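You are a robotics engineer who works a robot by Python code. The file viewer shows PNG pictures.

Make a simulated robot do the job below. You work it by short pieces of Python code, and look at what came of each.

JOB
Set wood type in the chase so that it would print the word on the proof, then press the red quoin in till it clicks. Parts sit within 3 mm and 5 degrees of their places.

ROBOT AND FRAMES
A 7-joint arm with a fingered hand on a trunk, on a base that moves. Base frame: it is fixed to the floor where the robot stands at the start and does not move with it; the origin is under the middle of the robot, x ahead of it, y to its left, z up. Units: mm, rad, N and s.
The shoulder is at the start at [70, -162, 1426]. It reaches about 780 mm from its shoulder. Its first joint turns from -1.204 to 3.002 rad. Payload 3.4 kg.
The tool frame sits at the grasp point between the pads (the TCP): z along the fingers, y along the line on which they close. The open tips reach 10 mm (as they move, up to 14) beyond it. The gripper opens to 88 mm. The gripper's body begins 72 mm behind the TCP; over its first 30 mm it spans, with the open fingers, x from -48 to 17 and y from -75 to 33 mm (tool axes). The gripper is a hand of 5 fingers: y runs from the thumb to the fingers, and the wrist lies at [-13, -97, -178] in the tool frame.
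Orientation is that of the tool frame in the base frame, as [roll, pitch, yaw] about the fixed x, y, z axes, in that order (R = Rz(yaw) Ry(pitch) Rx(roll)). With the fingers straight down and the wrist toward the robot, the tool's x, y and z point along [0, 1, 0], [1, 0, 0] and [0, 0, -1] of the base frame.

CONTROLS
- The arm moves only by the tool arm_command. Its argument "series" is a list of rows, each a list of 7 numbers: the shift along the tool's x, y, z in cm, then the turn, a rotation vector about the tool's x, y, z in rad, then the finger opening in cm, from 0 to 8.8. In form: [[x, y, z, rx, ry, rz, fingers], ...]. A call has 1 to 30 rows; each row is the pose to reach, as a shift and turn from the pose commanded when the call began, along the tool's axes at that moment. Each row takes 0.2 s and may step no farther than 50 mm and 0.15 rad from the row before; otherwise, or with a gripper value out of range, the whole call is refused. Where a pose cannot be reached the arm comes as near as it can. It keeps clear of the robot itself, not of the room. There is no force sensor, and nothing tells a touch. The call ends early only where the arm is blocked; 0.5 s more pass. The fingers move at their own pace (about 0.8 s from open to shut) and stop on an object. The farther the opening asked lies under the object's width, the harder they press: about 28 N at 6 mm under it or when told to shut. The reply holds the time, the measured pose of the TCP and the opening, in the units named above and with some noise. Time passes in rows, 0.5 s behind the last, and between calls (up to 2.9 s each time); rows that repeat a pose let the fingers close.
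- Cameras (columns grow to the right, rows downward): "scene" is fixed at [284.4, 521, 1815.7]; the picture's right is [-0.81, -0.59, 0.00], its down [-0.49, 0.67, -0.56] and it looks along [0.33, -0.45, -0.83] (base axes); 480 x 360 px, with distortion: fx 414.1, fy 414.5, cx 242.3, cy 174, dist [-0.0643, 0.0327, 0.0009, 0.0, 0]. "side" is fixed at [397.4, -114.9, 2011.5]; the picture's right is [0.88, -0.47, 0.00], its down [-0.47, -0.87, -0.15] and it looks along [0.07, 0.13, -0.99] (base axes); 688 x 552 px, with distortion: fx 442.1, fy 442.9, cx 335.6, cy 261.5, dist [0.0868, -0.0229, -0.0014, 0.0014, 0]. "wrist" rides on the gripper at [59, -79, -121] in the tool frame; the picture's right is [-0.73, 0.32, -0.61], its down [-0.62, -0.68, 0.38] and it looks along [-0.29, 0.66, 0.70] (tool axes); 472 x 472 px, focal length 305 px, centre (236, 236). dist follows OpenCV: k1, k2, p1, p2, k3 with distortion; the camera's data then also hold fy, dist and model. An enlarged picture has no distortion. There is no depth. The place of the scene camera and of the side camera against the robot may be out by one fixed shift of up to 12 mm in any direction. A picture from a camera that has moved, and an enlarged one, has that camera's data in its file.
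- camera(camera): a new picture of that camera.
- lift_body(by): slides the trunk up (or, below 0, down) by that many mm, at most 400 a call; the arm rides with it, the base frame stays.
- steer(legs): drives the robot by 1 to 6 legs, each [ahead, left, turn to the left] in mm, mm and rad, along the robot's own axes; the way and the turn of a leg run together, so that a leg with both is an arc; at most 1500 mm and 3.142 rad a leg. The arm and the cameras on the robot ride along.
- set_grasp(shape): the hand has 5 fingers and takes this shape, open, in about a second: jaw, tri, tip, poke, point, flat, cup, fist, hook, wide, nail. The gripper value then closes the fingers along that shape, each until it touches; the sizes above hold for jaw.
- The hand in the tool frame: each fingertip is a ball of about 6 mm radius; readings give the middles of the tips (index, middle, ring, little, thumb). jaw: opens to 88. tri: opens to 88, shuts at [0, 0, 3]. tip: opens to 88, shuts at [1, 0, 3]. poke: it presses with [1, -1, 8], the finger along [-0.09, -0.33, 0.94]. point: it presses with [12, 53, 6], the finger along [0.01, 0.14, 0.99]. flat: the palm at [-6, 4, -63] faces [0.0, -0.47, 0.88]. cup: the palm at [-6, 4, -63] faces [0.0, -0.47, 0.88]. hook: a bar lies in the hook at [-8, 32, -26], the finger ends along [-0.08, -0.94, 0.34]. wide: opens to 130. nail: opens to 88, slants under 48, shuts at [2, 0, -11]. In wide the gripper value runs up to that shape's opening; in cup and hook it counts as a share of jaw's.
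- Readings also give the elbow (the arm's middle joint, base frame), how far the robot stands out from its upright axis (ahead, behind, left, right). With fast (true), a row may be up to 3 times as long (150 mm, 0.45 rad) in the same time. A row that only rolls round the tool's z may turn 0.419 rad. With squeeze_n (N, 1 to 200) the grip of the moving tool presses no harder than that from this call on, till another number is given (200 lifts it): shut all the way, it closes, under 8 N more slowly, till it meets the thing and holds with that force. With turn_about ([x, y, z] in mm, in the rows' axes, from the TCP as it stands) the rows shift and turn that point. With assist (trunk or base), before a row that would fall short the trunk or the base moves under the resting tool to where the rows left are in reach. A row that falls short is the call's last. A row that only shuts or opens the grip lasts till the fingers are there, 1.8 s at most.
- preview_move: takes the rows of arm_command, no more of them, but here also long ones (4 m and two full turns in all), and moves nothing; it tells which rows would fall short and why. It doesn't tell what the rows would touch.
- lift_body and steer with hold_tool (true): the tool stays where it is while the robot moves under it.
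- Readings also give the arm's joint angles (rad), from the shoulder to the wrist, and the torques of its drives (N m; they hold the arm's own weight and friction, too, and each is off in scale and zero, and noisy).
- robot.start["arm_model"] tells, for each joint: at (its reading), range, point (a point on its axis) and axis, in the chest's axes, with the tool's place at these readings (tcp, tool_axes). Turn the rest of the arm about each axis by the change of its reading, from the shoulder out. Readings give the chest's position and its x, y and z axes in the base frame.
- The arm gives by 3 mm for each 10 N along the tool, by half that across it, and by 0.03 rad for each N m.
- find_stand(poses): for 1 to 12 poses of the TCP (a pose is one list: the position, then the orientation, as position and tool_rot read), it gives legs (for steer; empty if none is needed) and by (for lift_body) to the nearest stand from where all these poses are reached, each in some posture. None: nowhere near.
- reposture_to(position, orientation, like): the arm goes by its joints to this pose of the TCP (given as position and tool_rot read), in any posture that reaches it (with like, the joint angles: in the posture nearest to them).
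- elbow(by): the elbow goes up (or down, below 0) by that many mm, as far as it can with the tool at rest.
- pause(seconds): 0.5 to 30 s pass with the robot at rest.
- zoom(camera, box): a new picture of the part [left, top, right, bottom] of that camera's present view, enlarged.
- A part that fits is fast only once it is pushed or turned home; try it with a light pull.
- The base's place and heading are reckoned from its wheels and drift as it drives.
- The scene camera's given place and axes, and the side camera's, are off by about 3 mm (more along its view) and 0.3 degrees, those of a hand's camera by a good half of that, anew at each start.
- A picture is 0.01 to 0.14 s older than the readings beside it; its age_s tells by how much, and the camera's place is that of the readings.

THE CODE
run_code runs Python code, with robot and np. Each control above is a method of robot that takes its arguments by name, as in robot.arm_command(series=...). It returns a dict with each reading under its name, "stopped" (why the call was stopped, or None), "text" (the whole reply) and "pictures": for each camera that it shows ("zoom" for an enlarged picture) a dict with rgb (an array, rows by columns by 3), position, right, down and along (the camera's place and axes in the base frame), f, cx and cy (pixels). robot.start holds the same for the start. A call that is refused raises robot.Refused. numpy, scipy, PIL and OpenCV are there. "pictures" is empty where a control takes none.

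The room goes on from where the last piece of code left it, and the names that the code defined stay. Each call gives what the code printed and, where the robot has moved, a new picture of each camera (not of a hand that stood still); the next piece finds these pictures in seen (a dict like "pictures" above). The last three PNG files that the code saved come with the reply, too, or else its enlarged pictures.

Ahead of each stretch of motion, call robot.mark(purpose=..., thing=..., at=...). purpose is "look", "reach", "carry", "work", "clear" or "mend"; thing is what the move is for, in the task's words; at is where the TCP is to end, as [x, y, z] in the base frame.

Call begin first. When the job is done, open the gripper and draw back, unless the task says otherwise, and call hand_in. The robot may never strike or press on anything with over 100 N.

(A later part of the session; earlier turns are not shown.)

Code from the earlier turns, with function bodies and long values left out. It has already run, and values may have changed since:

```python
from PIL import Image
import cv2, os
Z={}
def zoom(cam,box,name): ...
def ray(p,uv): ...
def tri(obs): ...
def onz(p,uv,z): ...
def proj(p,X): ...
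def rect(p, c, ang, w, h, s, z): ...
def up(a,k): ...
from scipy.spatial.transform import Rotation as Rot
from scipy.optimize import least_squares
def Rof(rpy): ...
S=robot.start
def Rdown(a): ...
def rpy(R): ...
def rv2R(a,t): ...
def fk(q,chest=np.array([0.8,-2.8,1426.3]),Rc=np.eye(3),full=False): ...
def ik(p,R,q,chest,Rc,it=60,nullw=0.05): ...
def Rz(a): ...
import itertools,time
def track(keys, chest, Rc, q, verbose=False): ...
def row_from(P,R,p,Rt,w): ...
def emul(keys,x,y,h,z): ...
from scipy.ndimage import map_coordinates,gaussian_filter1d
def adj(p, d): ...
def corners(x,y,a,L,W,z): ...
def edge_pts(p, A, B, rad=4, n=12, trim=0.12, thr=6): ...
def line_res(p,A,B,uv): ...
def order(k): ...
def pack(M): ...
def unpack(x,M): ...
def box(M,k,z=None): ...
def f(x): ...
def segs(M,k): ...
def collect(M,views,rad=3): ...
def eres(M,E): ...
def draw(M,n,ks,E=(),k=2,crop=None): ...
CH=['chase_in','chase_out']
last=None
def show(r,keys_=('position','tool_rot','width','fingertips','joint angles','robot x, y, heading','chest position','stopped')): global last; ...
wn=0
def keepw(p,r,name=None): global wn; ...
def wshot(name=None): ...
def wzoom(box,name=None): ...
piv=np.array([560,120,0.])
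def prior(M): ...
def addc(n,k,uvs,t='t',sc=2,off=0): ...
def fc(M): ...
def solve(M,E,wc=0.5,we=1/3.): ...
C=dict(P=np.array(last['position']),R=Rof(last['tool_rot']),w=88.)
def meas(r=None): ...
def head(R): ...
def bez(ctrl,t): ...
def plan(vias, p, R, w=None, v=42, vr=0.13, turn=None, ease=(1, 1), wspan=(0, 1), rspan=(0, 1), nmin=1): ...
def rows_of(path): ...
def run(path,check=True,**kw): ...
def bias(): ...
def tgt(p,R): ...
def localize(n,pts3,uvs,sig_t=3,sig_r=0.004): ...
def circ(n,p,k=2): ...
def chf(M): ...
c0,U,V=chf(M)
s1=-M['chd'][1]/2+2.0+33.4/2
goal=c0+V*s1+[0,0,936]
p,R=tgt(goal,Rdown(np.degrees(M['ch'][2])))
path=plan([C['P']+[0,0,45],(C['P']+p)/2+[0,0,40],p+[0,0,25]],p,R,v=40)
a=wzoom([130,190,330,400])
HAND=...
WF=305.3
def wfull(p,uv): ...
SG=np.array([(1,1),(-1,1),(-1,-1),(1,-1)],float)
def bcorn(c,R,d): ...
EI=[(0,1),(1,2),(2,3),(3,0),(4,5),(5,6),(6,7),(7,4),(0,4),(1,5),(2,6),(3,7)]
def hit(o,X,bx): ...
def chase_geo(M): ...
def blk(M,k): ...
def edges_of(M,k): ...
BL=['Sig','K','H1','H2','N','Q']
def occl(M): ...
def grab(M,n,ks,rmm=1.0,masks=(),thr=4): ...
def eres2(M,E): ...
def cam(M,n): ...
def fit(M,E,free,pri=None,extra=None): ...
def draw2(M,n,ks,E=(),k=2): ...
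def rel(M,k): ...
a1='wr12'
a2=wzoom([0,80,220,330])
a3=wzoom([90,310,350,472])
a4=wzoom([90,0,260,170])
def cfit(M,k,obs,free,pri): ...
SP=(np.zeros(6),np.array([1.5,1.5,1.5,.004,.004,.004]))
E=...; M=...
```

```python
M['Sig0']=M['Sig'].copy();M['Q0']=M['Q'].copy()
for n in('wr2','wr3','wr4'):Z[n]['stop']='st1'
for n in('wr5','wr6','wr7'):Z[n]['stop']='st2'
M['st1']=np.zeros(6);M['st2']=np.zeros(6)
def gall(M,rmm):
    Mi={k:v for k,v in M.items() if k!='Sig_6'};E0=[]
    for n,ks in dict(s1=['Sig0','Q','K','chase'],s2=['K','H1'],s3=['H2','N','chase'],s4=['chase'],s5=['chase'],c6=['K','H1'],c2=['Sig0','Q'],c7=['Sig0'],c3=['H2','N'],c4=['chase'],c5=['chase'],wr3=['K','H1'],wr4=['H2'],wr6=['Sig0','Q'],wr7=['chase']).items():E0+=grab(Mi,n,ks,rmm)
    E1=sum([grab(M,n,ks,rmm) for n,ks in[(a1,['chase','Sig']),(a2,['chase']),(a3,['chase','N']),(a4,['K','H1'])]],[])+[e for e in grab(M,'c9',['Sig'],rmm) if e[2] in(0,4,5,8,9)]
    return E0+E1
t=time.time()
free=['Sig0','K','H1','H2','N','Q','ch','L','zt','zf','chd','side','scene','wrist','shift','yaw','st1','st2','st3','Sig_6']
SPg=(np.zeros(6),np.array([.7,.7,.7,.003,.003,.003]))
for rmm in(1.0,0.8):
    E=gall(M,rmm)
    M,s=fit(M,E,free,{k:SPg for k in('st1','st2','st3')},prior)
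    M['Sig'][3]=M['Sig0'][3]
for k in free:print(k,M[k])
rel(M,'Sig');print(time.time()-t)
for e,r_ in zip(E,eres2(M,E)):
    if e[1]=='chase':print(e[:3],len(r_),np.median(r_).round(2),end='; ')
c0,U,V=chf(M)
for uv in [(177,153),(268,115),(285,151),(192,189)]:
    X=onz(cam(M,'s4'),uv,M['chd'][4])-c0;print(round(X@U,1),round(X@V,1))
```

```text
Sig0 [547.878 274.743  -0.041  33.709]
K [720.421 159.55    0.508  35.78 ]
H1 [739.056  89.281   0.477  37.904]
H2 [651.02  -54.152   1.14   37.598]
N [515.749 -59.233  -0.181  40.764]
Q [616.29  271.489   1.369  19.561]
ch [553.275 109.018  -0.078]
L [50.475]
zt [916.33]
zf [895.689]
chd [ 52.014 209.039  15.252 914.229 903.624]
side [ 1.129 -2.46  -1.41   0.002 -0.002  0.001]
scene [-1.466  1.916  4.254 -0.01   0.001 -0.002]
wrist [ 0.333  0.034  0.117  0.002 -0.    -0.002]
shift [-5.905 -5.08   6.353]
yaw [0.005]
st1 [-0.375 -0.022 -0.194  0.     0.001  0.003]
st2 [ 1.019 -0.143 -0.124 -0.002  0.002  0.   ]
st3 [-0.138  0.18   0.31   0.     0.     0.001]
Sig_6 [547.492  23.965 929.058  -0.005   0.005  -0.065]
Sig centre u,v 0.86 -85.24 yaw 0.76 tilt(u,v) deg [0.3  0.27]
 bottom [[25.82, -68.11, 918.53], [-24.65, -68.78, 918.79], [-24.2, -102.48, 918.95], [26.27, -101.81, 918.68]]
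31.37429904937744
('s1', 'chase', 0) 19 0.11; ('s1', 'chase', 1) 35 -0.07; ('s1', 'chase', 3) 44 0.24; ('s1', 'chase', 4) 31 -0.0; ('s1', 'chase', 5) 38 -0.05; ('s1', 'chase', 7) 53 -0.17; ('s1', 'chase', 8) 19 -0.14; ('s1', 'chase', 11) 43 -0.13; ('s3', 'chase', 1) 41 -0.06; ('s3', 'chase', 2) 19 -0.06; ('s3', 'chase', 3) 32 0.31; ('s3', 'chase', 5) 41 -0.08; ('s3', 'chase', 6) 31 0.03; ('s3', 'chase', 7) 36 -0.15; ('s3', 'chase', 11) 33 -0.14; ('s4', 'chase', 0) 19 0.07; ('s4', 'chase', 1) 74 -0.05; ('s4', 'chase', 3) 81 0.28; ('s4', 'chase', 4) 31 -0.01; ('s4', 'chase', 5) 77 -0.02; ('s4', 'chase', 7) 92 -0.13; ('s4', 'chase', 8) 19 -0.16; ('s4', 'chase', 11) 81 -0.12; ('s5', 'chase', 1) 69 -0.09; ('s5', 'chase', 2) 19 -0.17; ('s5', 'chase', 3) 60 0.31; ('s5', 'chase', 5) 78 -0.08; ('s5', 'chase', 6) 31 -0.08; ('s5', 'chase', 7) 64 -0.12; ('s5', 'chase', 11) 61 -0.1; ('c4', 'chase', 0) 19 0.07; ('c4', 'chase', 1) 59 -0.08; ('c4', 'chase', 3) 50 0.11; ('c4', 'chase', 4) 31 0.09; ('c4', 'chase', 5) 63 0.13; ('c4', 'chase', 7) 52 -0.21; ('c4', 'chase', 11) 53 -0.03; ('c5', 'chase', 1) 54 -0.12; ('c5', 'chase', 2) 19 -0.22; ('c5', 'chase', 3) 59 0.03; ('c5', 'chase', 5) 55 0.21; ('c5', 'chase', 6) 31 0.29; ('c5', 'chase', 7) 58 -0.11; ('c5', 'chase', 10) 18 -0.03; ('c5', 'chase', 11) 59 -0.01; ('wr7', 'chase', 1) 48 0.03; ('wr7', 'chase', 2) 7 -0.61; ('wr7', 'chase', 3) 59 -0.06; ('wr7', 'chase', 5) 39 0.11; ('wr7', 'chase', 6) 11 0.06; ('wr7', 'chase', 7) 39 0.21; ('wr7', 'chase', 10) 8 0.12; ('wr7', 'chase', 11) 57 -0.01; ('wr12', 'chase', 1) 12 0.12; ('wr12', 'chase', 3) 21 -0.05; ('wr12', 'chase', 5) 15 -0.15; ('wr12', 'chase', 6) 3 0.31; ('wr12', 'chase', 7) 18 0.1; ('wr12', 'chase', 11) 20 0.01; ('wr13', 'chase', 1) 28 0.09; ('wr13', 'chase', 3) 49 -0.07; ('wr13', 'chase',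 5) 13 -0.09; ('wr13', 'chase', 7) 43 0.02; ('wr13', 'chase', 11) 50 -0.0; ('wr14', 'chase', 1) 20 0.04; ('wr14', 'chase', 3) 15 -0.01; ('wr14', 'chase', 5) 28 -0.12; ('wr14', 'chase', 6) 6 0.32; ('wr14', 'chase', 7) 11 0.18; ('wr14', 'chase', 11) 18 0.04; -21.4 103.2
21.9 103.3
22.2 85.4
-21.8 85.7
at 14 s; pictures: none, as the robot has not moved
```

```python
def nudge(du,dv,dz,dyaw=0,w=None,tilt=None):
    c0,U,V=chf(M);R=Rz(np.radians(dyaw))@C['R']
    if tilt is not None:R=Rot.from_rotvec(np.radians(tilt[0])*V-np.radians(tilt[1])*U).as_matrix()@R
    return (C['P']+du*U+dv*V+[0,0,dz],R,C['w'] if w is None else w)
sn=3
def inhand(M,k,n):
    p=Z[n];d=M[p['stop']];Rt=Rot.from_rotvec(d[3:]).as_matrix()@p['Rt'];c,R,_=blk(M,k);return Rt.T@(c-p['P']-d[:3]),Rt.T@R
def set6(M,k,c,R):
    a=np.arctan2(R[1,0],R[0,0]);rv=Rot.from_matrix(Rz(-a)@R).as_rotvec();M[k+'_6']=np.r_[c,rv[:2],a+rv[2]]
def sbox(cn,X,w,h):
    u=proj(cam(M,cn),X)[0];return [int(u[0]-w/2),int(u[1]-h/2),int(u[0]-w/2)+w,int(u[1]-h/2)+h]
Z['cF']=S['pictures']['scene'];Z['sF']=S['pictures']['side']
def look(k,ih,statics=(),rm=(1.5,0.9,0.6),scene_edges=(0,4,5,8,9),boxes=([130,190,330,400],[0,60,240,330],[90,290,380,472]),use_scene=True,chase=True,zpri=None):
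    global M,sn,E,names
    sn+=1;g=f'st{sn}';names=[wzoom(b) for b in boxes]
    for n in names:Z[n]['stop']=g
    M[g]=np.zeros(6);P,R=meas();set6(M,k,P+R@ih[0],R@ih[1]);pri6=M[k+'_6'].copy()
    cn=f'c_{sn}';Z[cn]=robot.zoom(camera='scene',box=sbox('cF',P,80,60))['pictures']['zoom']
    for rmm in rm:
        E=sum([grab(M,n,(['chase'] if chase else [])+list(statics)+([k] if i==0 else []),rmm) for i,n in enumerate(names)],[])
        if use_scene:E+=[e for e in grab(M,cn,[k],rmm) if e[2] in scene_edges]
        M,s=fit(M,E,[g,k+'_6'],{g:(np.zeros(6),np.array([1.,1,1,.003,.003,.003])),k+'_6':(pri6,np.array([2,2,zpri or 2,.03,.03,.03]))})
    print(g,M[g]);rel(M,k);ih=inhand(M,k,names[0]);print(' in hand',ih[0].round(2),'rms',np.sqrt(np.mean(np.concatenate(eres2(M,E))**2)).round(2),'edges',[(e[0][0],e[2],len(e[3])) for e in E if e[1]==k])
    ks=['chase',k]+list(statics)
    Image.fromarray(np.hstack([draw2(M,names[0],ks,E),np.pad(draw2(M,cn,ks,E),((114,114),(0,0),(0,0)))])).save('r1.png')
    return ih
IH=inhand(M,'Sig',a1);print(IH)
robot.mark(purpose='carry',thing='type Σ',at=[546.5,23,924.3])
r=run([nudge(-1.1,-0.2,-1.5,-0.9),nudge(-1.1,-0.3,-4,-0.9),nudge(-1.1,-0.3,-7,-0.9)])
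IH=look('Sig',IH,['N','K','H1'])
```

```text
(array([-0.295, -1.052,  7.052]), array([[ 0.007,  1.   ,  0.005],
       [ 1.   , -0.007,  0.005],
       [ 0.005,  0.005, -1.   ]]))
position [546.4, 24.6, 927.7]
width 44.7
fingertips [[7.0, 29.3, 3.6], [-7.2, 29.6, 2.9], [-20.9, -4.7, -55.0], [-31.2, -5.6, -59.5], [0.2, -29.6, 3.6]]
joint angles [1.129, 1.203, -2.133, 2.094, 0.031, -1.056, 2.042]
joint torques [6.18, 3.42, 3.4, 0.82, -0.53, -0.28, -0.15]
chest position [118.5, 206.4, 1358.1]
stopped None
rows 3 head -5.09 meas-cmd [ 0.07  1.72 -0.4 ] [-0.001 -0.002 -0.001] tilt [-0.001 -0.001]
st4 [-0.099  0.835 -0.576  0.     0.     0.   ]
Sig centre u,v 0.29 -84.91 yaw -0.2 tilt(u,v) deg [ 0.29 -0.06]
 bottom [[25.53, -68.13, 910.17], [-24.94, -67.96, 910.42], [-25.06, -101.66, 910.39], [25.42, -101.84, 910.13]]
 in hand [-1.02  0.74  6.53] rms 0.13 edges [('w', 0, 18), ('w', 4, 18), ('w', 8, 6), ('w', 9, 6), ('c', 0, 18), ('c', 5, 7), ('c', 8, 6), ('c', 9, 6)]
at 15 s; pictures: scene, wrist, side, r1.png
```

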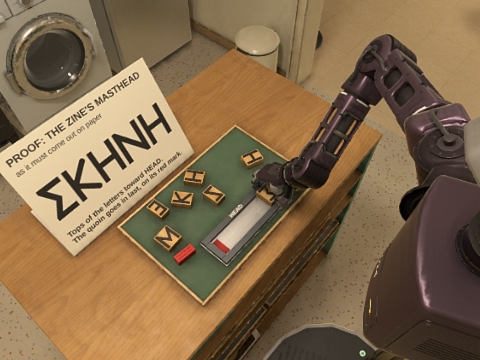

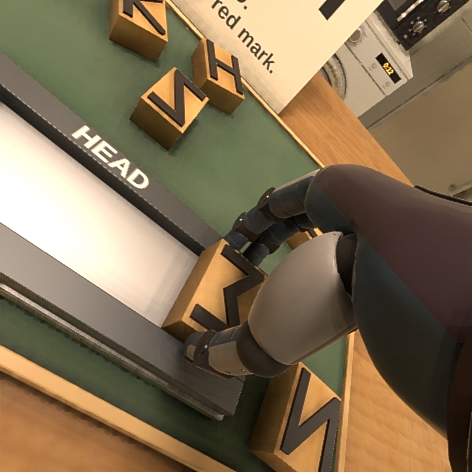

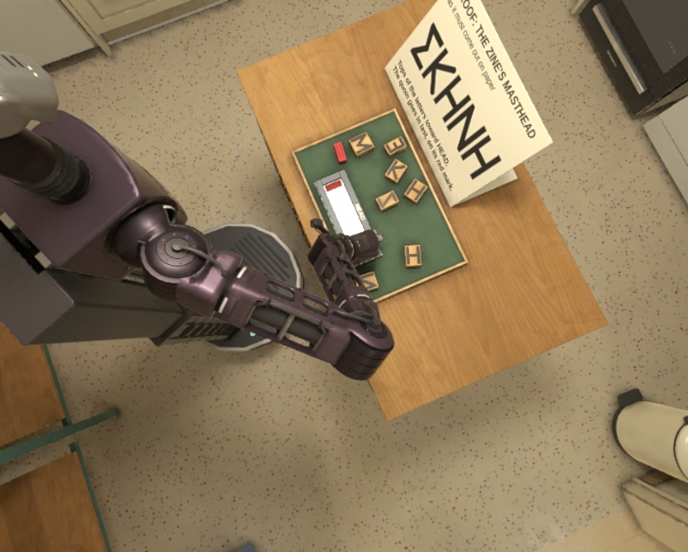

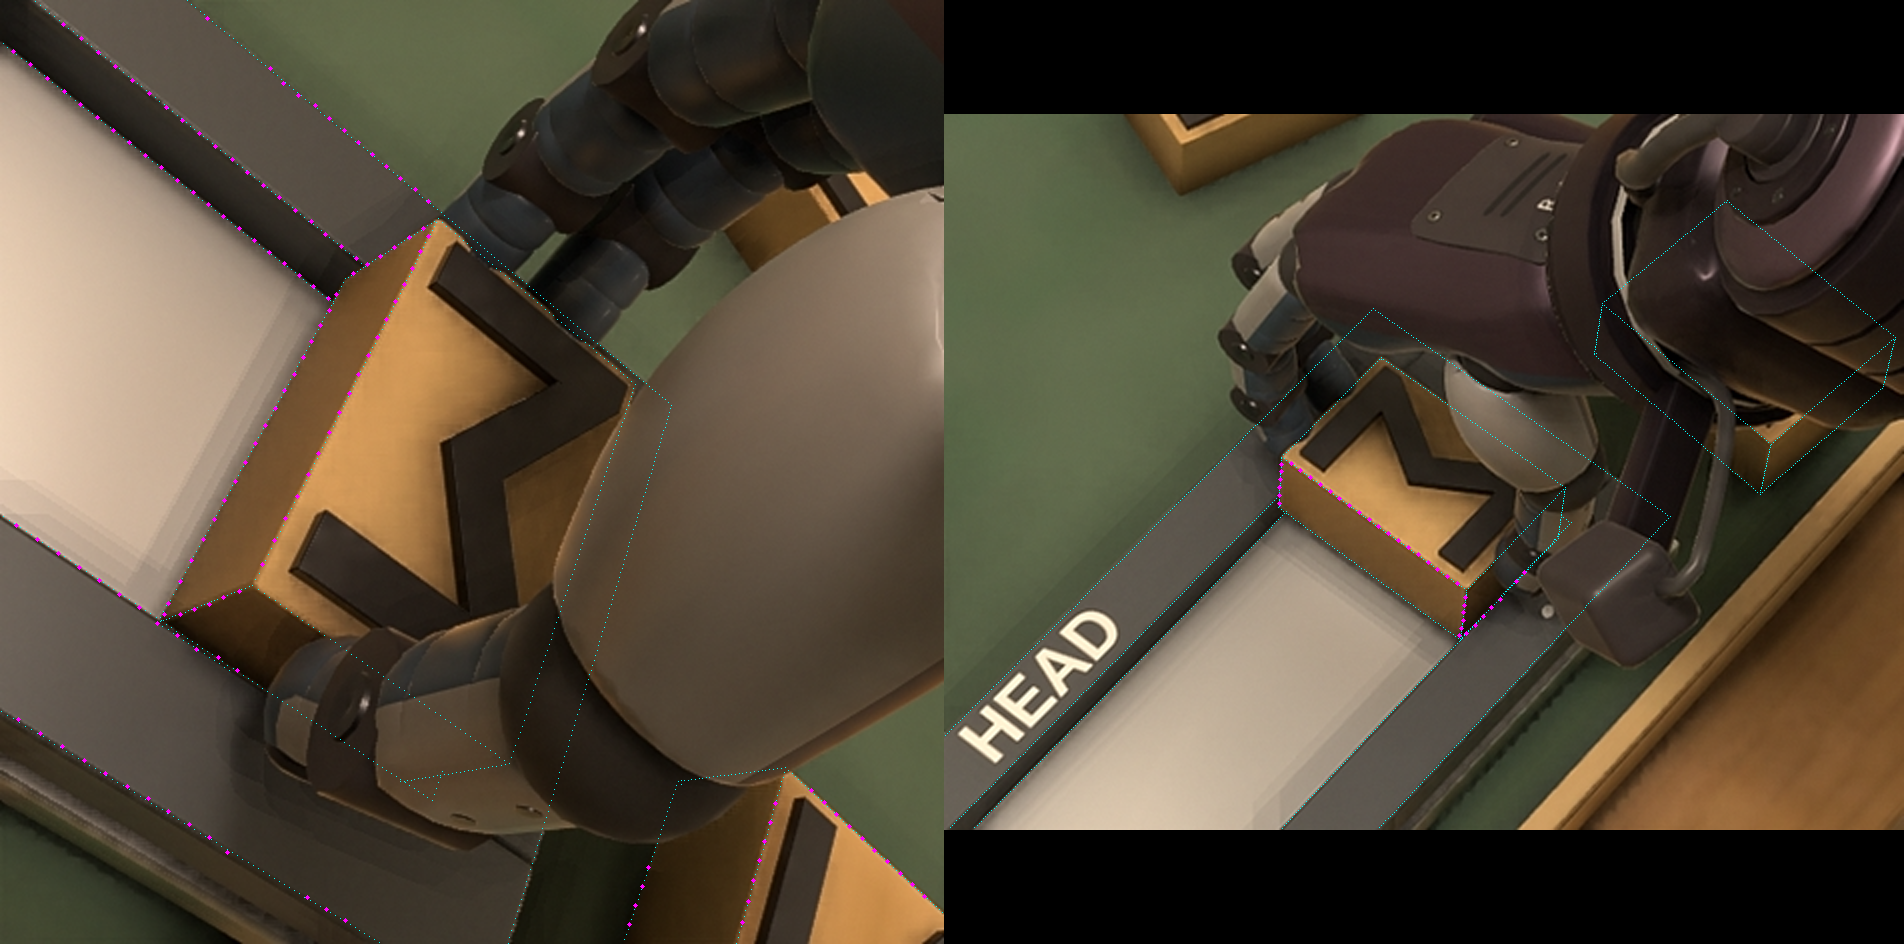

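```python
for n,p in Z.items():
    if n.startswith('wr'):
        Rc=np.stack([p['right'],p['down'],p['along']],1)
        print(n,p.get('stop'),(p['Rt'].T@(p['position']-p['P'])).round(2),(p['Rt'].T@Rc).ravel().round(3))
```

```text
wr1 None [  57.53  -79.73 -120.04] [-0.725 -0.624 -0.292  0.322 -0.682  0.657 -0.609  0.382  0.695]
wr2 st1 [  58.9   -76.85 -121.84] [-0.727 -0.622 -0.292  0.32  -0.683  0.657 -0.607  0.384  0.695]
wr3 st1 [  58.9   -76.85 -121.84] [-0.727 -0.622 -0.292  0.32  -0.683  0.657 -0.607  0.384  0.695]
wr4 st1 [  58.9   -76.85 -121.84] [-0.727 -0.622 -0.292  0.32  -0.683  0.657 -0.607  0.384  0.695]
wr5 st2 [  57.8   -78.14 -122.12] [-0.727 -0.622 -0.291  0.322 -0.683  0.656 -0.607  0.383  0.697]
wr6 st2 [  57.8   -78.14 -122.12] [-0.727 -0.622 -0.291  0.322 -0.683  0.656 -0.607  0.383  0.697]
wr7 st2 [  57.8   -78.14 -122.12] [-0.727 -0.622 -0.291  0.322 -0.683  0.656 -0.607  0.383  0.697]
wr8 None [  58.03  -77.34 -121.8 ] [-0.726 -0.623 -0.29   0.323 -0.682  0.656 -0.607  0.383  0.697]
wr9 None [  58.03  -77.34 -121.8 ] [-0.726 -0.623 -0.29   0.323 -0.682  0.656 -0.607  0.383  0.697]
wr10 None [  58.03  -77.34 -121.8 ] [-0.726 -0.623 -0.29   0.323 -0.682  0.656 -0.607  0.383  0.697]
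wr11 None [  58.38  -78.7  -121.95] [-0.727 -0.623 -0.289  0.322 -0.681  0.657 -0.607  0.384  0.696]
wr12 st3 [  59.27  -79.55 -121.65] [-0.723 -0.626 -0.291  0.325 -0.68   0.657 -0.609  0.38   0.696]
wr13 st3 [  59.27  -79.55 -121.65] [-0.723 -0.626 -0.291  0.325 -0.68   0.657 -0.609  0.38   0.696]
wr14 st3 [  59.27  -79.55 -121.65] [-0.723 -0.626 -0.291  0.325 -0.68   0.657 -0.609  0.38   0.696]
wr15 st3 [  59.27  -79.55 -121.65] [-0.723 -0.626 -0.291  0.325 -0.68   0.657 -0.609  0.38   0.696]
wr16 st4 [  58.4   -77.97 -122.71] [-0.725 -0.624 -0.29   0.324 -0.681  0.657 -0.608  0.383  0.696]
wr17 st4 [  58.4   -77.97 -122.71] [-0.725 -0.624 -0.29   0.324 -0.681  0.657 -0.608  0.383  0.696]
wr18 st4 [  58.4   -77.97 -122.71] [-0.725 -0.624 -0.29   0.324 -0.681  0.657 -0.608  0.383  0.696]
at 15 s; pictures: none, as the robot has not moved
```

```python
ws={}
for n,p in Z.items():
    if n.startswith('wr'):ws[tuple(p['position'])]=p
Tm=np.mean([p['Rt'].T@(p['position']-p['P']) for p in ws.values()]+[np.array([59,-79,-121.])]*3,0)
Rm=Rot.from_matrix([p['Rt'].T@np.stack([p['right'],p['down'],p['along']],1) for p in ws.values()]).mean().as_matrix();print(Tm)
def tcp_of(p):
    u,_,vt=np.linalg.svd(np.stack([p['right'],p['down'],p['along']],1));R=u@vt@Rm.T;return np.array(p['position'])-R@Tm,R
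for n,p in Z.items():
    if n.startswith('wr'):p['P'],p['Rt']=tcp_of(p)
def keepw(p,r,name=None):
    global wn
    p=dict(p);p['P'],p['Rt']=tcp_of(p);p['tips']=np.array(r['fingertips'])
    if name is None: wn+=1;name=f'wr{wn}'
    Z[name]=p;return name
def meas(r=None):
    r=r or last
    p=r['pictures']['wrist'] if 'wrist' in r.get('pictures',{}) else robot.camera(camera='wrist')['pictures']['wrist']
    return tcp_of(p)
print(meas()[0],bias()[0],inhand(M,'Sig','wr12')[0],inhand(M,'Sig','wr16')[0])
oth={'E':('s2',[(291,88),(393,39),(425,96),(322,146)]),'Z':('s2',[(244,408),(349,358),(382,420),(277,469)]),'M':('s2',[(84,60),(187,11),(233,99),(131,150)])}
FP={k:np.array([onz(cam(M,n),u,916.3)[:2] for u in uv]) for k,(n,uv) in oth.items()}
for k in['K','H1','H2','N','Q']:FP[k]=box(M,k)[:,:2]
FP['ch']=box(M,'chase_out')[:,:2]
for k in['K','H1','H2','N','Q']:
    x,y,a,w=M[k];u=np.array([np.cos(a),np.sin(a)]);v=np.array([-u[1],u[0]])
    for nm,q in(('idx',37*u+7*v),('mid',37*u-7*v),('th',-39*u)):
        q=q+[x,y];print(k,round(np.degrees(a),1),nm,q.round(),{o:round(-cv2.pointPolygonTest(f.astype(np.float32),(float(q[0]),float(q[1])),True)-7,1) for o,f in FP.items() if o!=k and -cv2.pointPolygonTest(f.astype(np.float32),(float(q[0]),float(q[1])),True)<25})
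for uv in [(124,126),(381,21),(565,403),(296,520)]:print(onz(cam(M,'s1')|{'f':1114.7,'cx':233.9,'cy':400.9},uv,904))
```

```text
[  58.53   -78.528 -121.511]
[547.042  24.518 928.907] [0.716 1.638 0.807] [-0.491 -0.625 15.746] [-0.995  0.097  7.735]
K 29.1 idx [749. 184.] {'E': 14.4}
K 29.1 mid [756. 171.] {}
K 29.1 th [686. 141.] {'Z': 16.9}
H1 27.3 idx [769. 112.] {}
H1 27.3 mid [775. 100.] {}
H1 27.3 th [704.  71.] {'Z': 15.2}
H2 65.3 idx [660. -18.] {}
H2 65.3 mid [673. -23.] {}
H2 65.3 th [635. -90.] {}
N -10.4 idx [553. -59.] {}
N -10.4 mid [551. -73.] {}
N -10.4 th [477. -52.] {}
Q 78.4 idx [617. 309.] {}
Q 78.4 mid [631. 306.] {}
Q 78.4 th [608. 233.] {'ch': 2.4}
[506.853 335.676 904.   ]
[801.926 312.742 904.   ]
[ 767.319 -133.515  904.   ]
[ 471.492 -110.312  904.   ]
at 15 s; pictures: none, as the robot has not moved
```

```python
robot.mark(purpose='carry',thing='type Σ',at=[546.8,22,924])
p1=nudge(-0.2,-1.4,-2.6,0.2);p2=nudge(-0.2,-2.4,-5,0.2)
r=run([p1,p2])
IH=look('Sig',(np.array([-1,0.1,7.5]),IH[1]),['N','K','H1'])
```

```text
position [545.9, 21.8, 924.4]
width 44.7
fingertips [[7.0, 29.3, 3.6], [-7.2, 29.6, 2.9], [-20.9, -4.7, -55.0], [-31.2, -5.6, -59.5], [0.2, -29.6, 3.6]]
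joint angles [1.117, 1.201, -2.131, 2.079, 0.019, -1.045, 2.049]
joint torques [5.77, 3.52, 3.58, 0.71, -0.43, -0.32, -0.11]
chest position [118.2, 206.5, 1358.2]
stopped None
rows 2 head -4.98 meas-cmd [0.71 1.67 0.28] [ 0.001 -0.001 -0.002] tilt [-0.001  0.001]
st5 [ 0.287  0.647  0.53  -0.003  0.001 -0.001]
Sig centre u,v 0.2 -87.29 yaw -0.05 tilt(u,v) deg [ 0.56 -0.24]
 bottom [[25.35, -70.42, 906.17], [-25.12, -70.37, 906.66], [-25.16, -104.08, 906.52], [25.31, -104.12, 906.03]]
 in hand [-0.85 -0.19  7.24] rms 0.12 edges [('w', 0, 18), ('w', 4, 18), ('w', 8, 6), ('w', 9, 5), ('c', 0, 18), ('c', 4, 18), ('c', 8, 6), ('c', 9, 4)]
at 16 s; pictures: scene, wrist, side, r1.png
```

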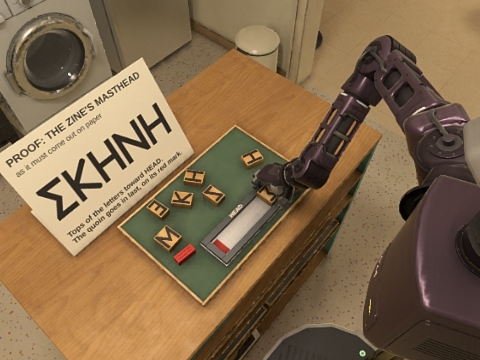

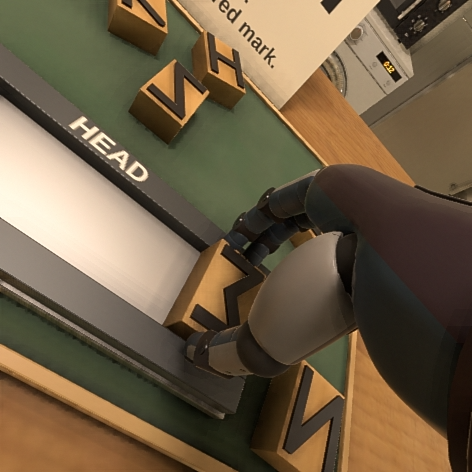

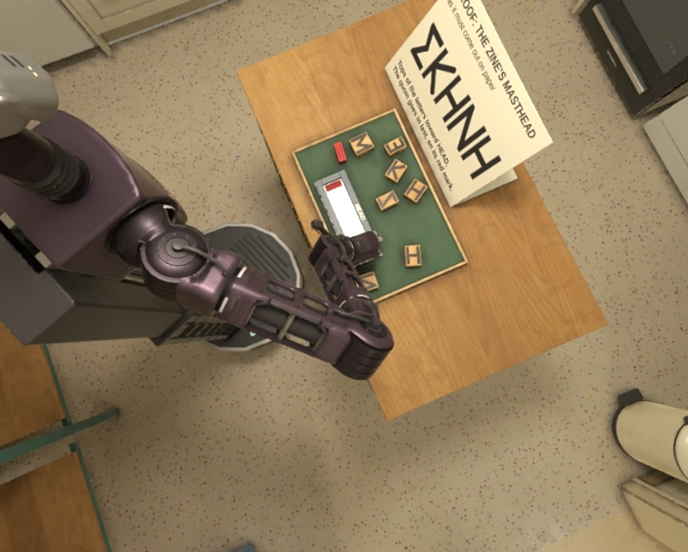

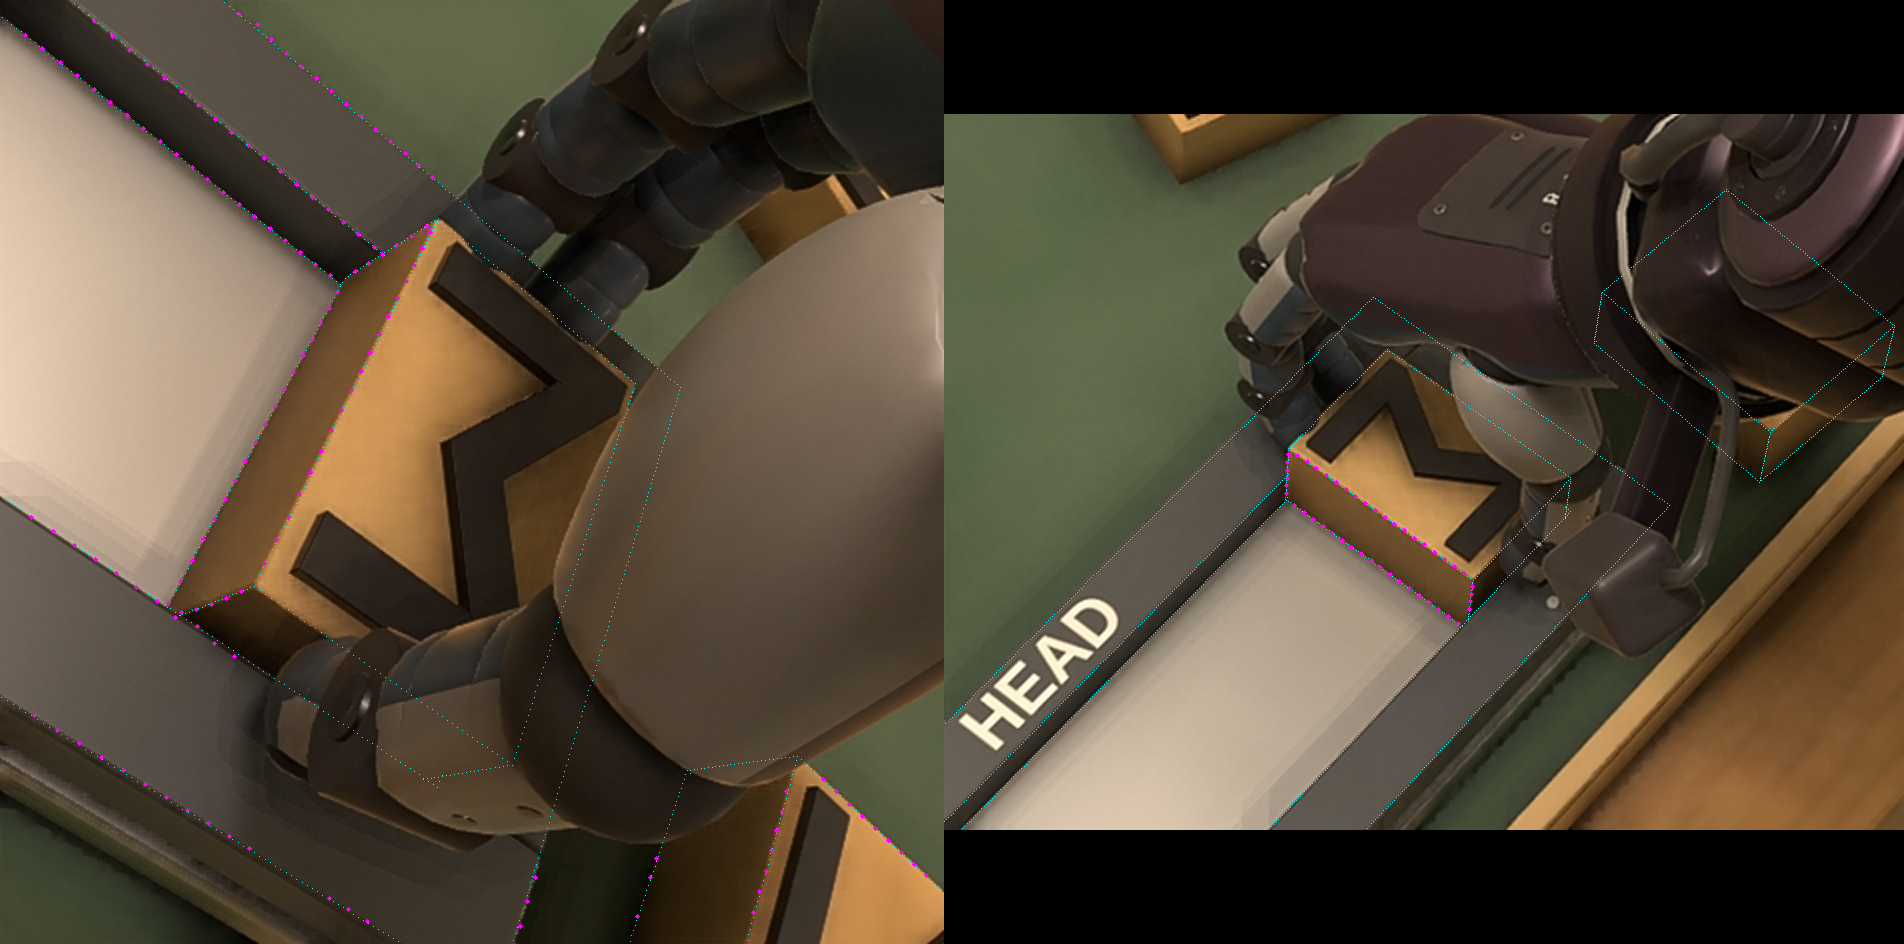

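```python
def release(w=62):
    robot.mark(purpose='clear',thing=cur,at=list(meas()[0]))
    return run([(C['P'],C['R'],w)],check=False)
def pregrasp(k,name,z=940,w=62,lift=40,dhead=0,midz=25):
    x,y,a,_=M[k];goal=np.array([x,y,z]);robot.mark(purpose='reach',thing=name,at=[x,y,915])
    p,R=tgt(goal,Rdown(np.degrees(a)+dhead))
    return plan([C['P']+[0,0,lift],(C['P']+p)/2+[0,0,midz+15],p+[0,0,20]],p,R,w,v=40,rspan=(0.1,0.95))
cur='type Σ'
release()
path=pregrasp('K','type K')
c0,U,V=chf(M);kp=c0+V*(-70.4+2+17.9)
ext=[(np.array([*M['K'][:2],915]),Rdown(29),60),(np.array([*M['K'][:2],950]),Rdown(35),60),(np.array([640,110,965]),Rdown(100),60),(kp+[0,0,945],Rdown(175.5),60),(kp+[0,0,922],Rdown(175.5),60),(kp+[0,0,950],Rdown(175.5),60),(np.array([640,20,965]),Rdown(110),60),(np.array([*M['H2'][:2],915]),Rdown(65),60),(kp+[3,37,935],Rdown(-4.5),60)]
print(robot.preview_move(series=rows_of(path+ext))['text'])
r=run(path)
```

```text
position [545.8, 21.8, 924.1]
width 63.9
fingertips [[8.5, 37.2, 4.1], [-6.9, 37.1, 3.0], [-21.0, -4.9, -47.7], [-30.6, -6.6, -54.8], [-0.1, -37.7, 3.0]]
joint angles [1.115, 1.201, -2.131, 2.079, 0.019, -1.045, 2.051]
joint torques [6.27, 3.64, 3.41, 1.16, -0.4, -0.2, -0.15]
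chest position [118.4, 206.4, 1358.2]
stopped None
rows 1 head -4.97 meas-cmd [0.61 1.58 0.06] [ 0.001 -0.001 -0.002] tilt [-0.001  0.001]
would fall short: row 13, 14, 15, 16 (row 13: joint 6, 7 at its end (1 is at the shoulder); short by 40.0 mm and 1.833 rad; another posture of the arm reaches the last pose; with assist the robot looks for a place from which the rows are in reach)
fingertips at the last pose, as now bent (base frame): [[590.0, 102.0, 932.0], [589.0, 87.0, 933.0], [545.0, 76.0, 984.0], [544.0, 66.0, 991.0], [514.0, 100.0, 933.0]]
position [721.5, 160.4, 939.1]
width 63.9
fingertips [[8.5, 37.2, 4.1], [-6.9, 37.1, 3.0], [-20.8, -5.8, -46.0], [-31.2, -6.9, -52.5], [-0.1, -37.7, 3.0]]
joint angles [1.408, 0.705, -2.232, 1.374, 0.66, -0.34, 1.288]
joint torques [12.88, 1.44, 4.39, -0.66, -0.25, 0.13, -0.18]
chest position [121.0, 208.3, 1358.8]
stopped None
rows 9 head 29.27 meas-cmd [1.26 1.59 0.96] [0.001 0.005 0.   ] tilt [-0.006  0.   ]
at 20 s; pictures: scene, wrist, side
```

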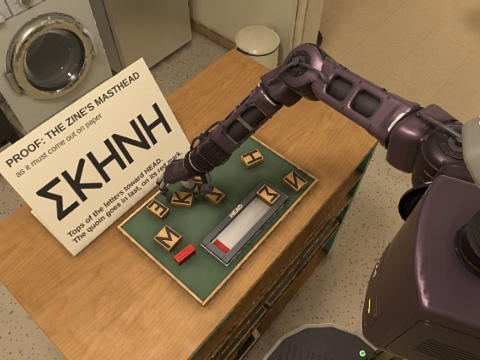

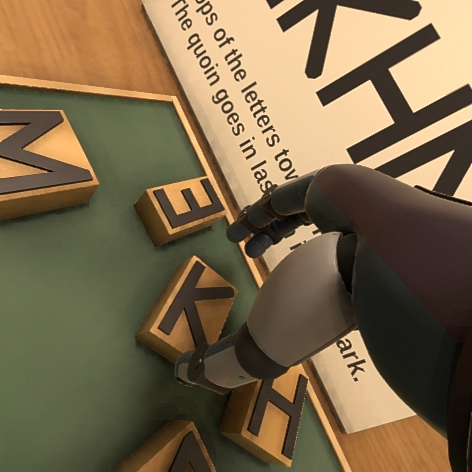

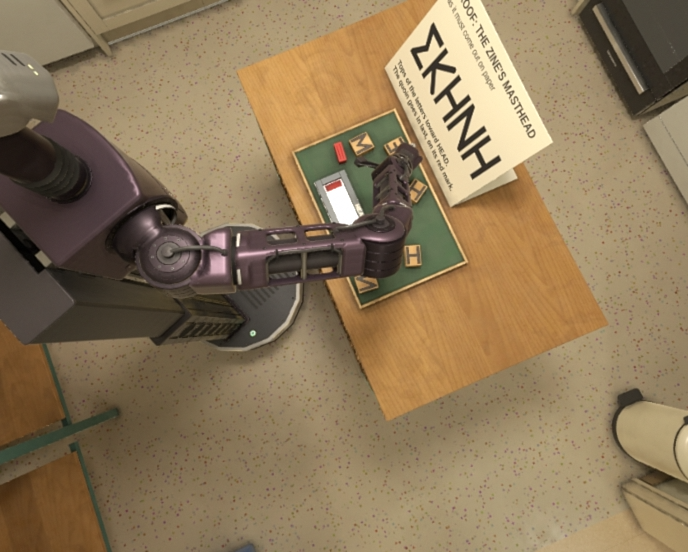

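```python
print(robot.preview_move(series=rows_of(ext))['text'])
def locate(k,statics=(),boxes=([120,220,300,400],[130,280,330,472]),chase=False):
    # where the TCP stands in the model's frame
    global M,sn,E,names
    sn+=1;g=f'st{sn}';names=[wzoom(b) for b in boxes]
    for n in names:Z[n]['stop']=g
    M[g]=np.zeros(6)
    for rmm in(2.0,1.2,0.7):
        E=sum([grab(M,n,[k]+list(statics)+(['chase'] if chase else []),rmm) for n in names],[])
        M,s=fit(M,E,[g],{g:(np.zeros(6),np.array([1.5,1.5,1.,.003,.003,.003]))})
    print(g,M[g],'rms',np.sqrt(np.mean(np.concatenate(eres2(M,E))**2)).round(2))
    Image.fromarray(np.hstack([draw2(M,n,[k,'chase']+list(statics),E) for n in names[:2]])).save('r1.png')
    return M[g]
def settled(k,cams=('scene','side'),w=80):
    global M,sn
    sn+=1;c=blk(M,k)[0];ns=[]
    if 'scene' in cams:Z[f'c_{sn}']=robot.zoom(camera='scene',box=sbox('cF',c,80,60))['pictures']['zoom'];ns.append(f'c_{sn}')
    if 'side' in cams:Z[f's_{sn}']=robot.zoom(camera='side',box=sbox('sF',c,115,92))['pictures']['zoom'];ns.append(f's_{sn}')
    v=M[k+'_6'].copy();v[2]=M['chd'][4]+(M['zt'][0]-M['zf'][0])/2;v[3:5]=0;M[k+'_6']=v
    for rmm in(1.3,0.7):
        E=sum([grab(M,n,[k],rmm) for n in ns],[])
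        M,s=fit(M,E,[k+'_6'],{k+'_6':(v,np.array([3,3,.5,.005,.005,.05]))})
    rel(M,k)
    ims=[draw2(M,n,['chase']+BL,E,k=2 if n[0]=='c' else 1.3) for n in ns];h=max(i.shape[0] for i in ims)
    Image.fromarray(np.hstack([np.pad(i,((0,h-i.shape[0]),(0,0),(0,0))) for i in ims])).save('r2.png')
d=locate('K',['H1'])
settled('Sig')
```

```text
every row is in reach
fingertips at the last pose, as now bent (base frame): [[590.0, 102.0, 932.0], [588.0, 87.0, 933.0], [544.0, 76.0, 982.0], [543.0, 66.0, 988.0], [514.0, 100.0, 933.0]]
st6 [ 1.188  0.866 -1.499 -0.002  0.002  0.003] rms 0.1
Sig centre u,v 0.44 -87.14 yaw -0.16 tilt(u,v) deg [-0.07  0.04]
 bottom [[25.74, -70.37, 903.39], [-24.74, -70.22, 903.33], [-24.83, -103.93, 903.36], [25.64, -104.08, 903.41]]
at 20 s; pictures: scene, wrist, side, r1.png, r2.png
```

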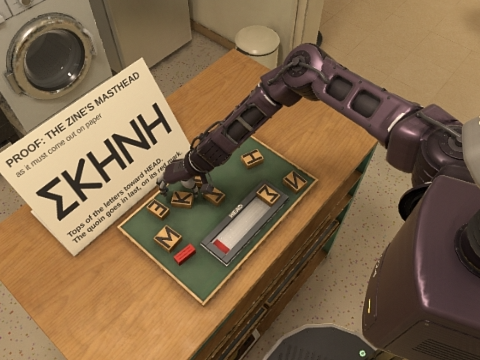

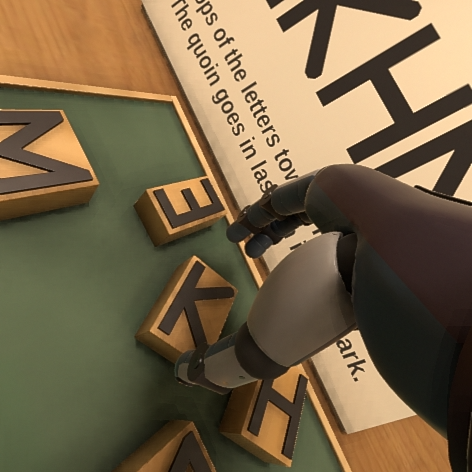

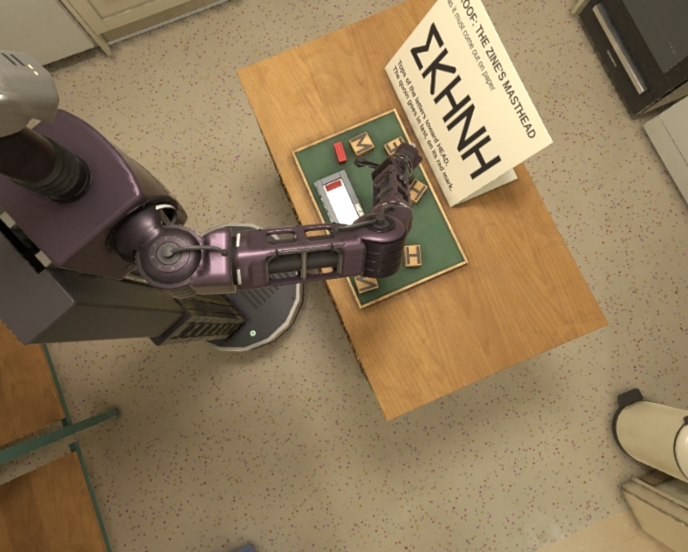

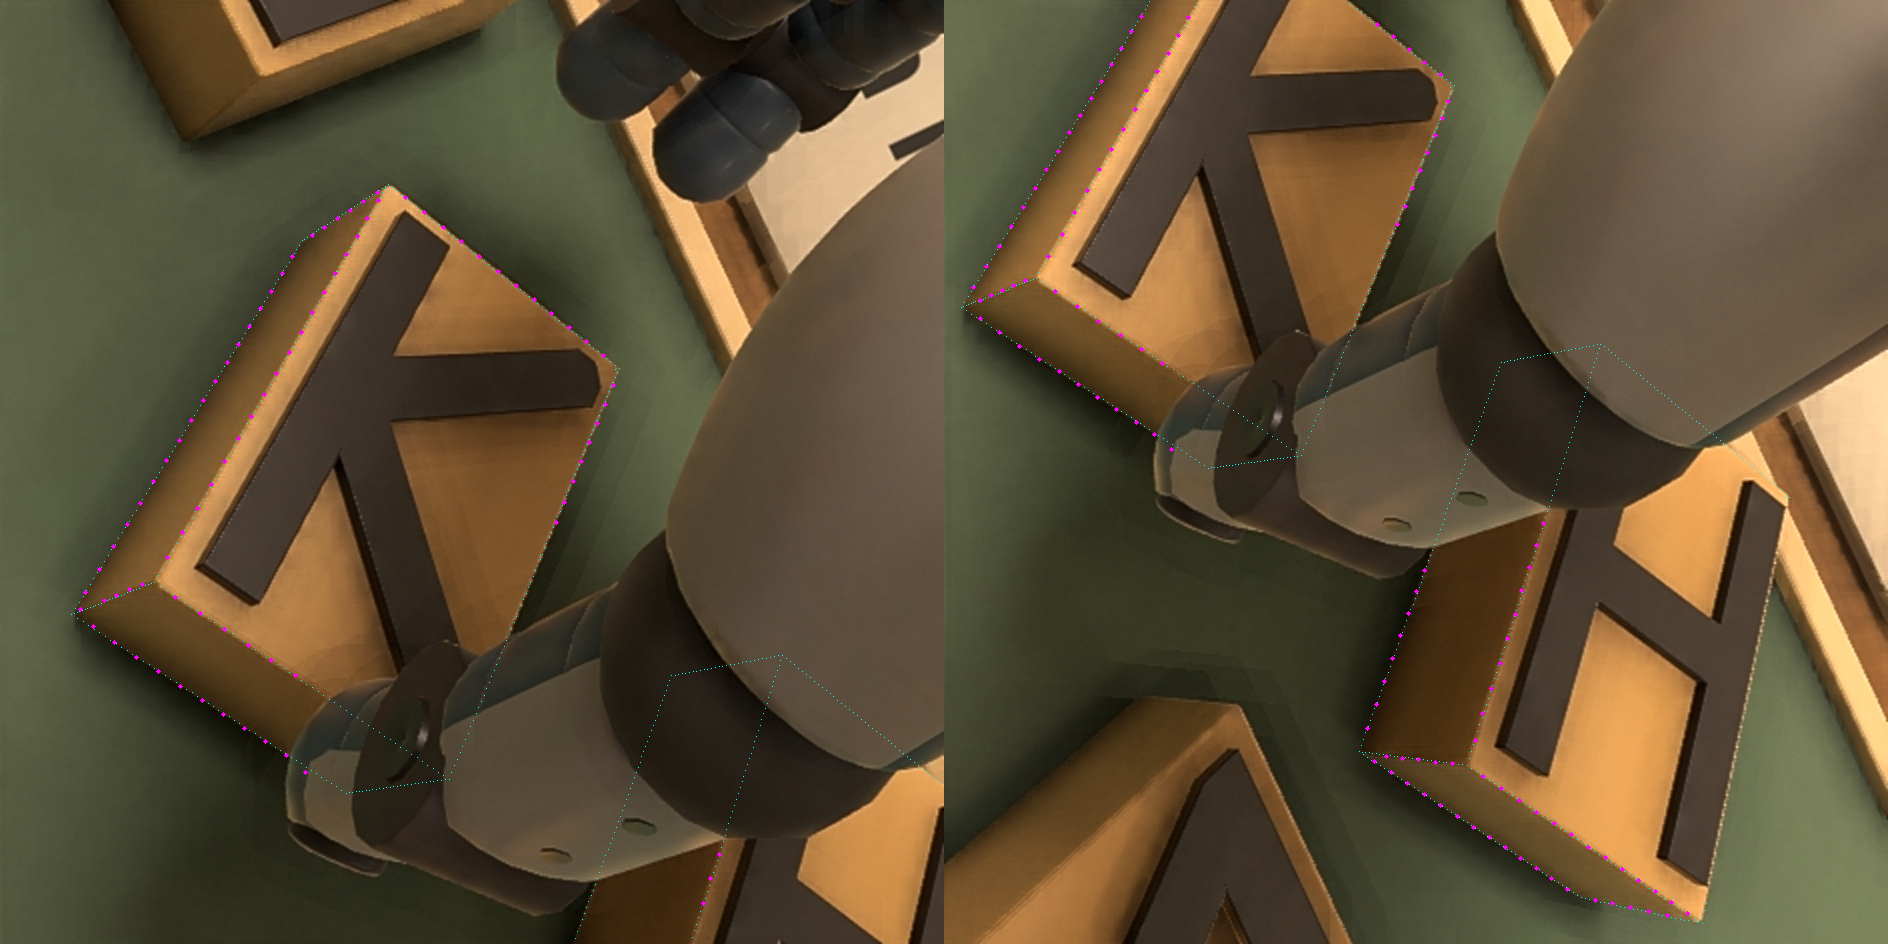

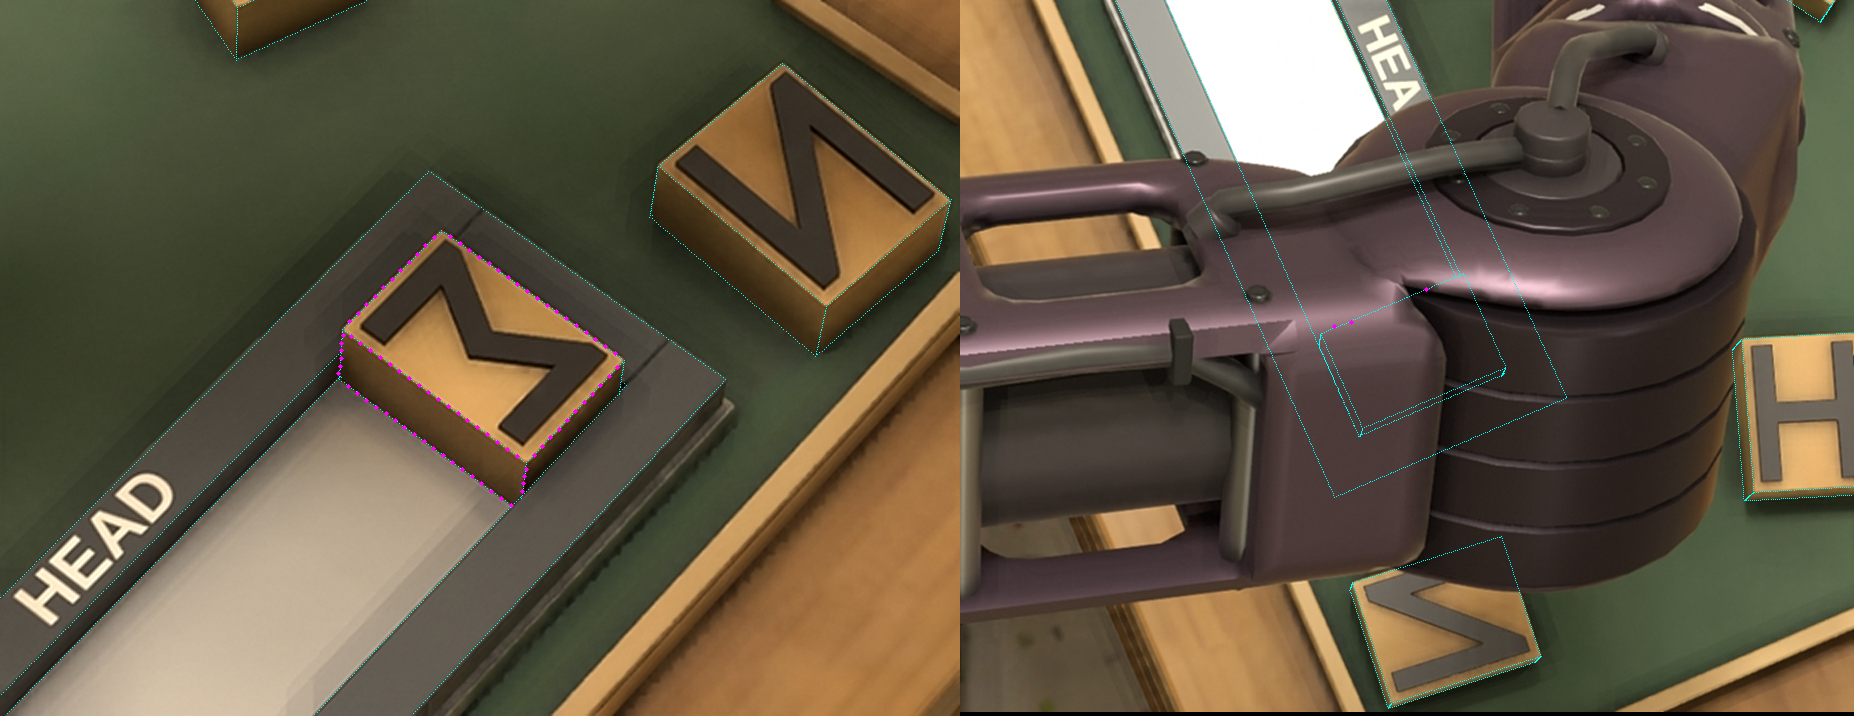

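```python
def model_pose(d):
    P,R=meas();return P+d[:3],Rot.from_rotvec(d[3:]).as_matrix()@R
def cmd_for(d,p,R):
    Pm,Rm_=model_pose(d);return C['P']+np.array(p)-Pm,R@Rm_.T@C['R']
def grasp(k,d,name,zin=8.0,dhead=0,sq=12,wopen=None):
    c,Rb,_=blk(M,k);R=Rdown(np.degrees(M[k][2])+dhead);goal=c+[0,0,zin]
    robot.mark(purpose='reach',thing=name,at=list(goal))
    p,Rc=cmd_for(d,goal,R);path=plan([p+[0,0,12]],p,Rc,wopen,v=14)
    r=run(path+[(p,Rc,40)],squeeze_n=sq)
    return R.T@(c-goal),R.T@Rb
def carry(k,name,vc,headdeg,zin=8.0,gap=5.0,mid=None,midz=40):
    c0,U,V=chf(M);goal=c0+V*vc+[0,0,M['chd'][3]+gap+10.3+zin]
    robot.mark(purpose='carry',thing=name,at=list(c0+V*vc+[0,0,924]))
    p,R=tgt(goal,Rdown(np.degrees(M['ch'][2])+headdeg))
    m=(C['P']+p)/2+[0,0,midz] if mid is None else np.array(mid)
    return plan([C['P']+[0,0,50],m,p+[0,0,25]],p,R,v=40,rspan=(0.12,0.95))
cur='type K'
IH=grasp('K',d,cur)
print(inhand(M,'K',names[0])[0],IH)
a=wzoom([130,190,330,400]);Z[a]['stop']=f'st{sn}'
Image.fromarray(draw2(M,a,['K'])).save('r1.png')
path=carry('K',cur,-70.3+2.3+17.9,180)
print(len(path),robot.preview_move(series=rows_of(path))['text'])
```

```text
position [718.1, 157.8, 915.3]
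width 45.8
fingertips [[6.7, 29.2, 2.7], [-7.9, 28.9, 2.7], [-20.5, -6.8, -49.8], [-30.0, -5.8, -56.4], [-0.4, -28.0, 3.4]]
joint angles [1.309, 0.7, -2.157, 1.318, 0.571, -0.342, 1.319]
joint torques [12.56, 1.72, 4.25, -0.47, -0.21, 0.08, -0.18]
chest position [121.1, 208.3, 1358.8]
stopped None
rows 5 head 28.84 meas-cmd [1.45 0.05 1.72] [-0.001  0.001 -0.002] tilt [ 0.006 -0.001]
[ 0.07  -1.777 33.403] (array([0., 0., 8.]), array([[-0.,  1.,  0.],
       [ 1., -0.,  0.],
       [ 0.,  0., -1.]]))
23 every row is in reach
fingertips at the last pose, as now bent (base frame): [[518.0, 55.0, 934.0], [519.0, 70.0, 934.0], [555.0, 81.0, 987.0], [556.0, 90.0, 993.0], [577.0, 58.0, 934.0]]
at 23 s; pictures: scene, wrist, side, r1.png
```

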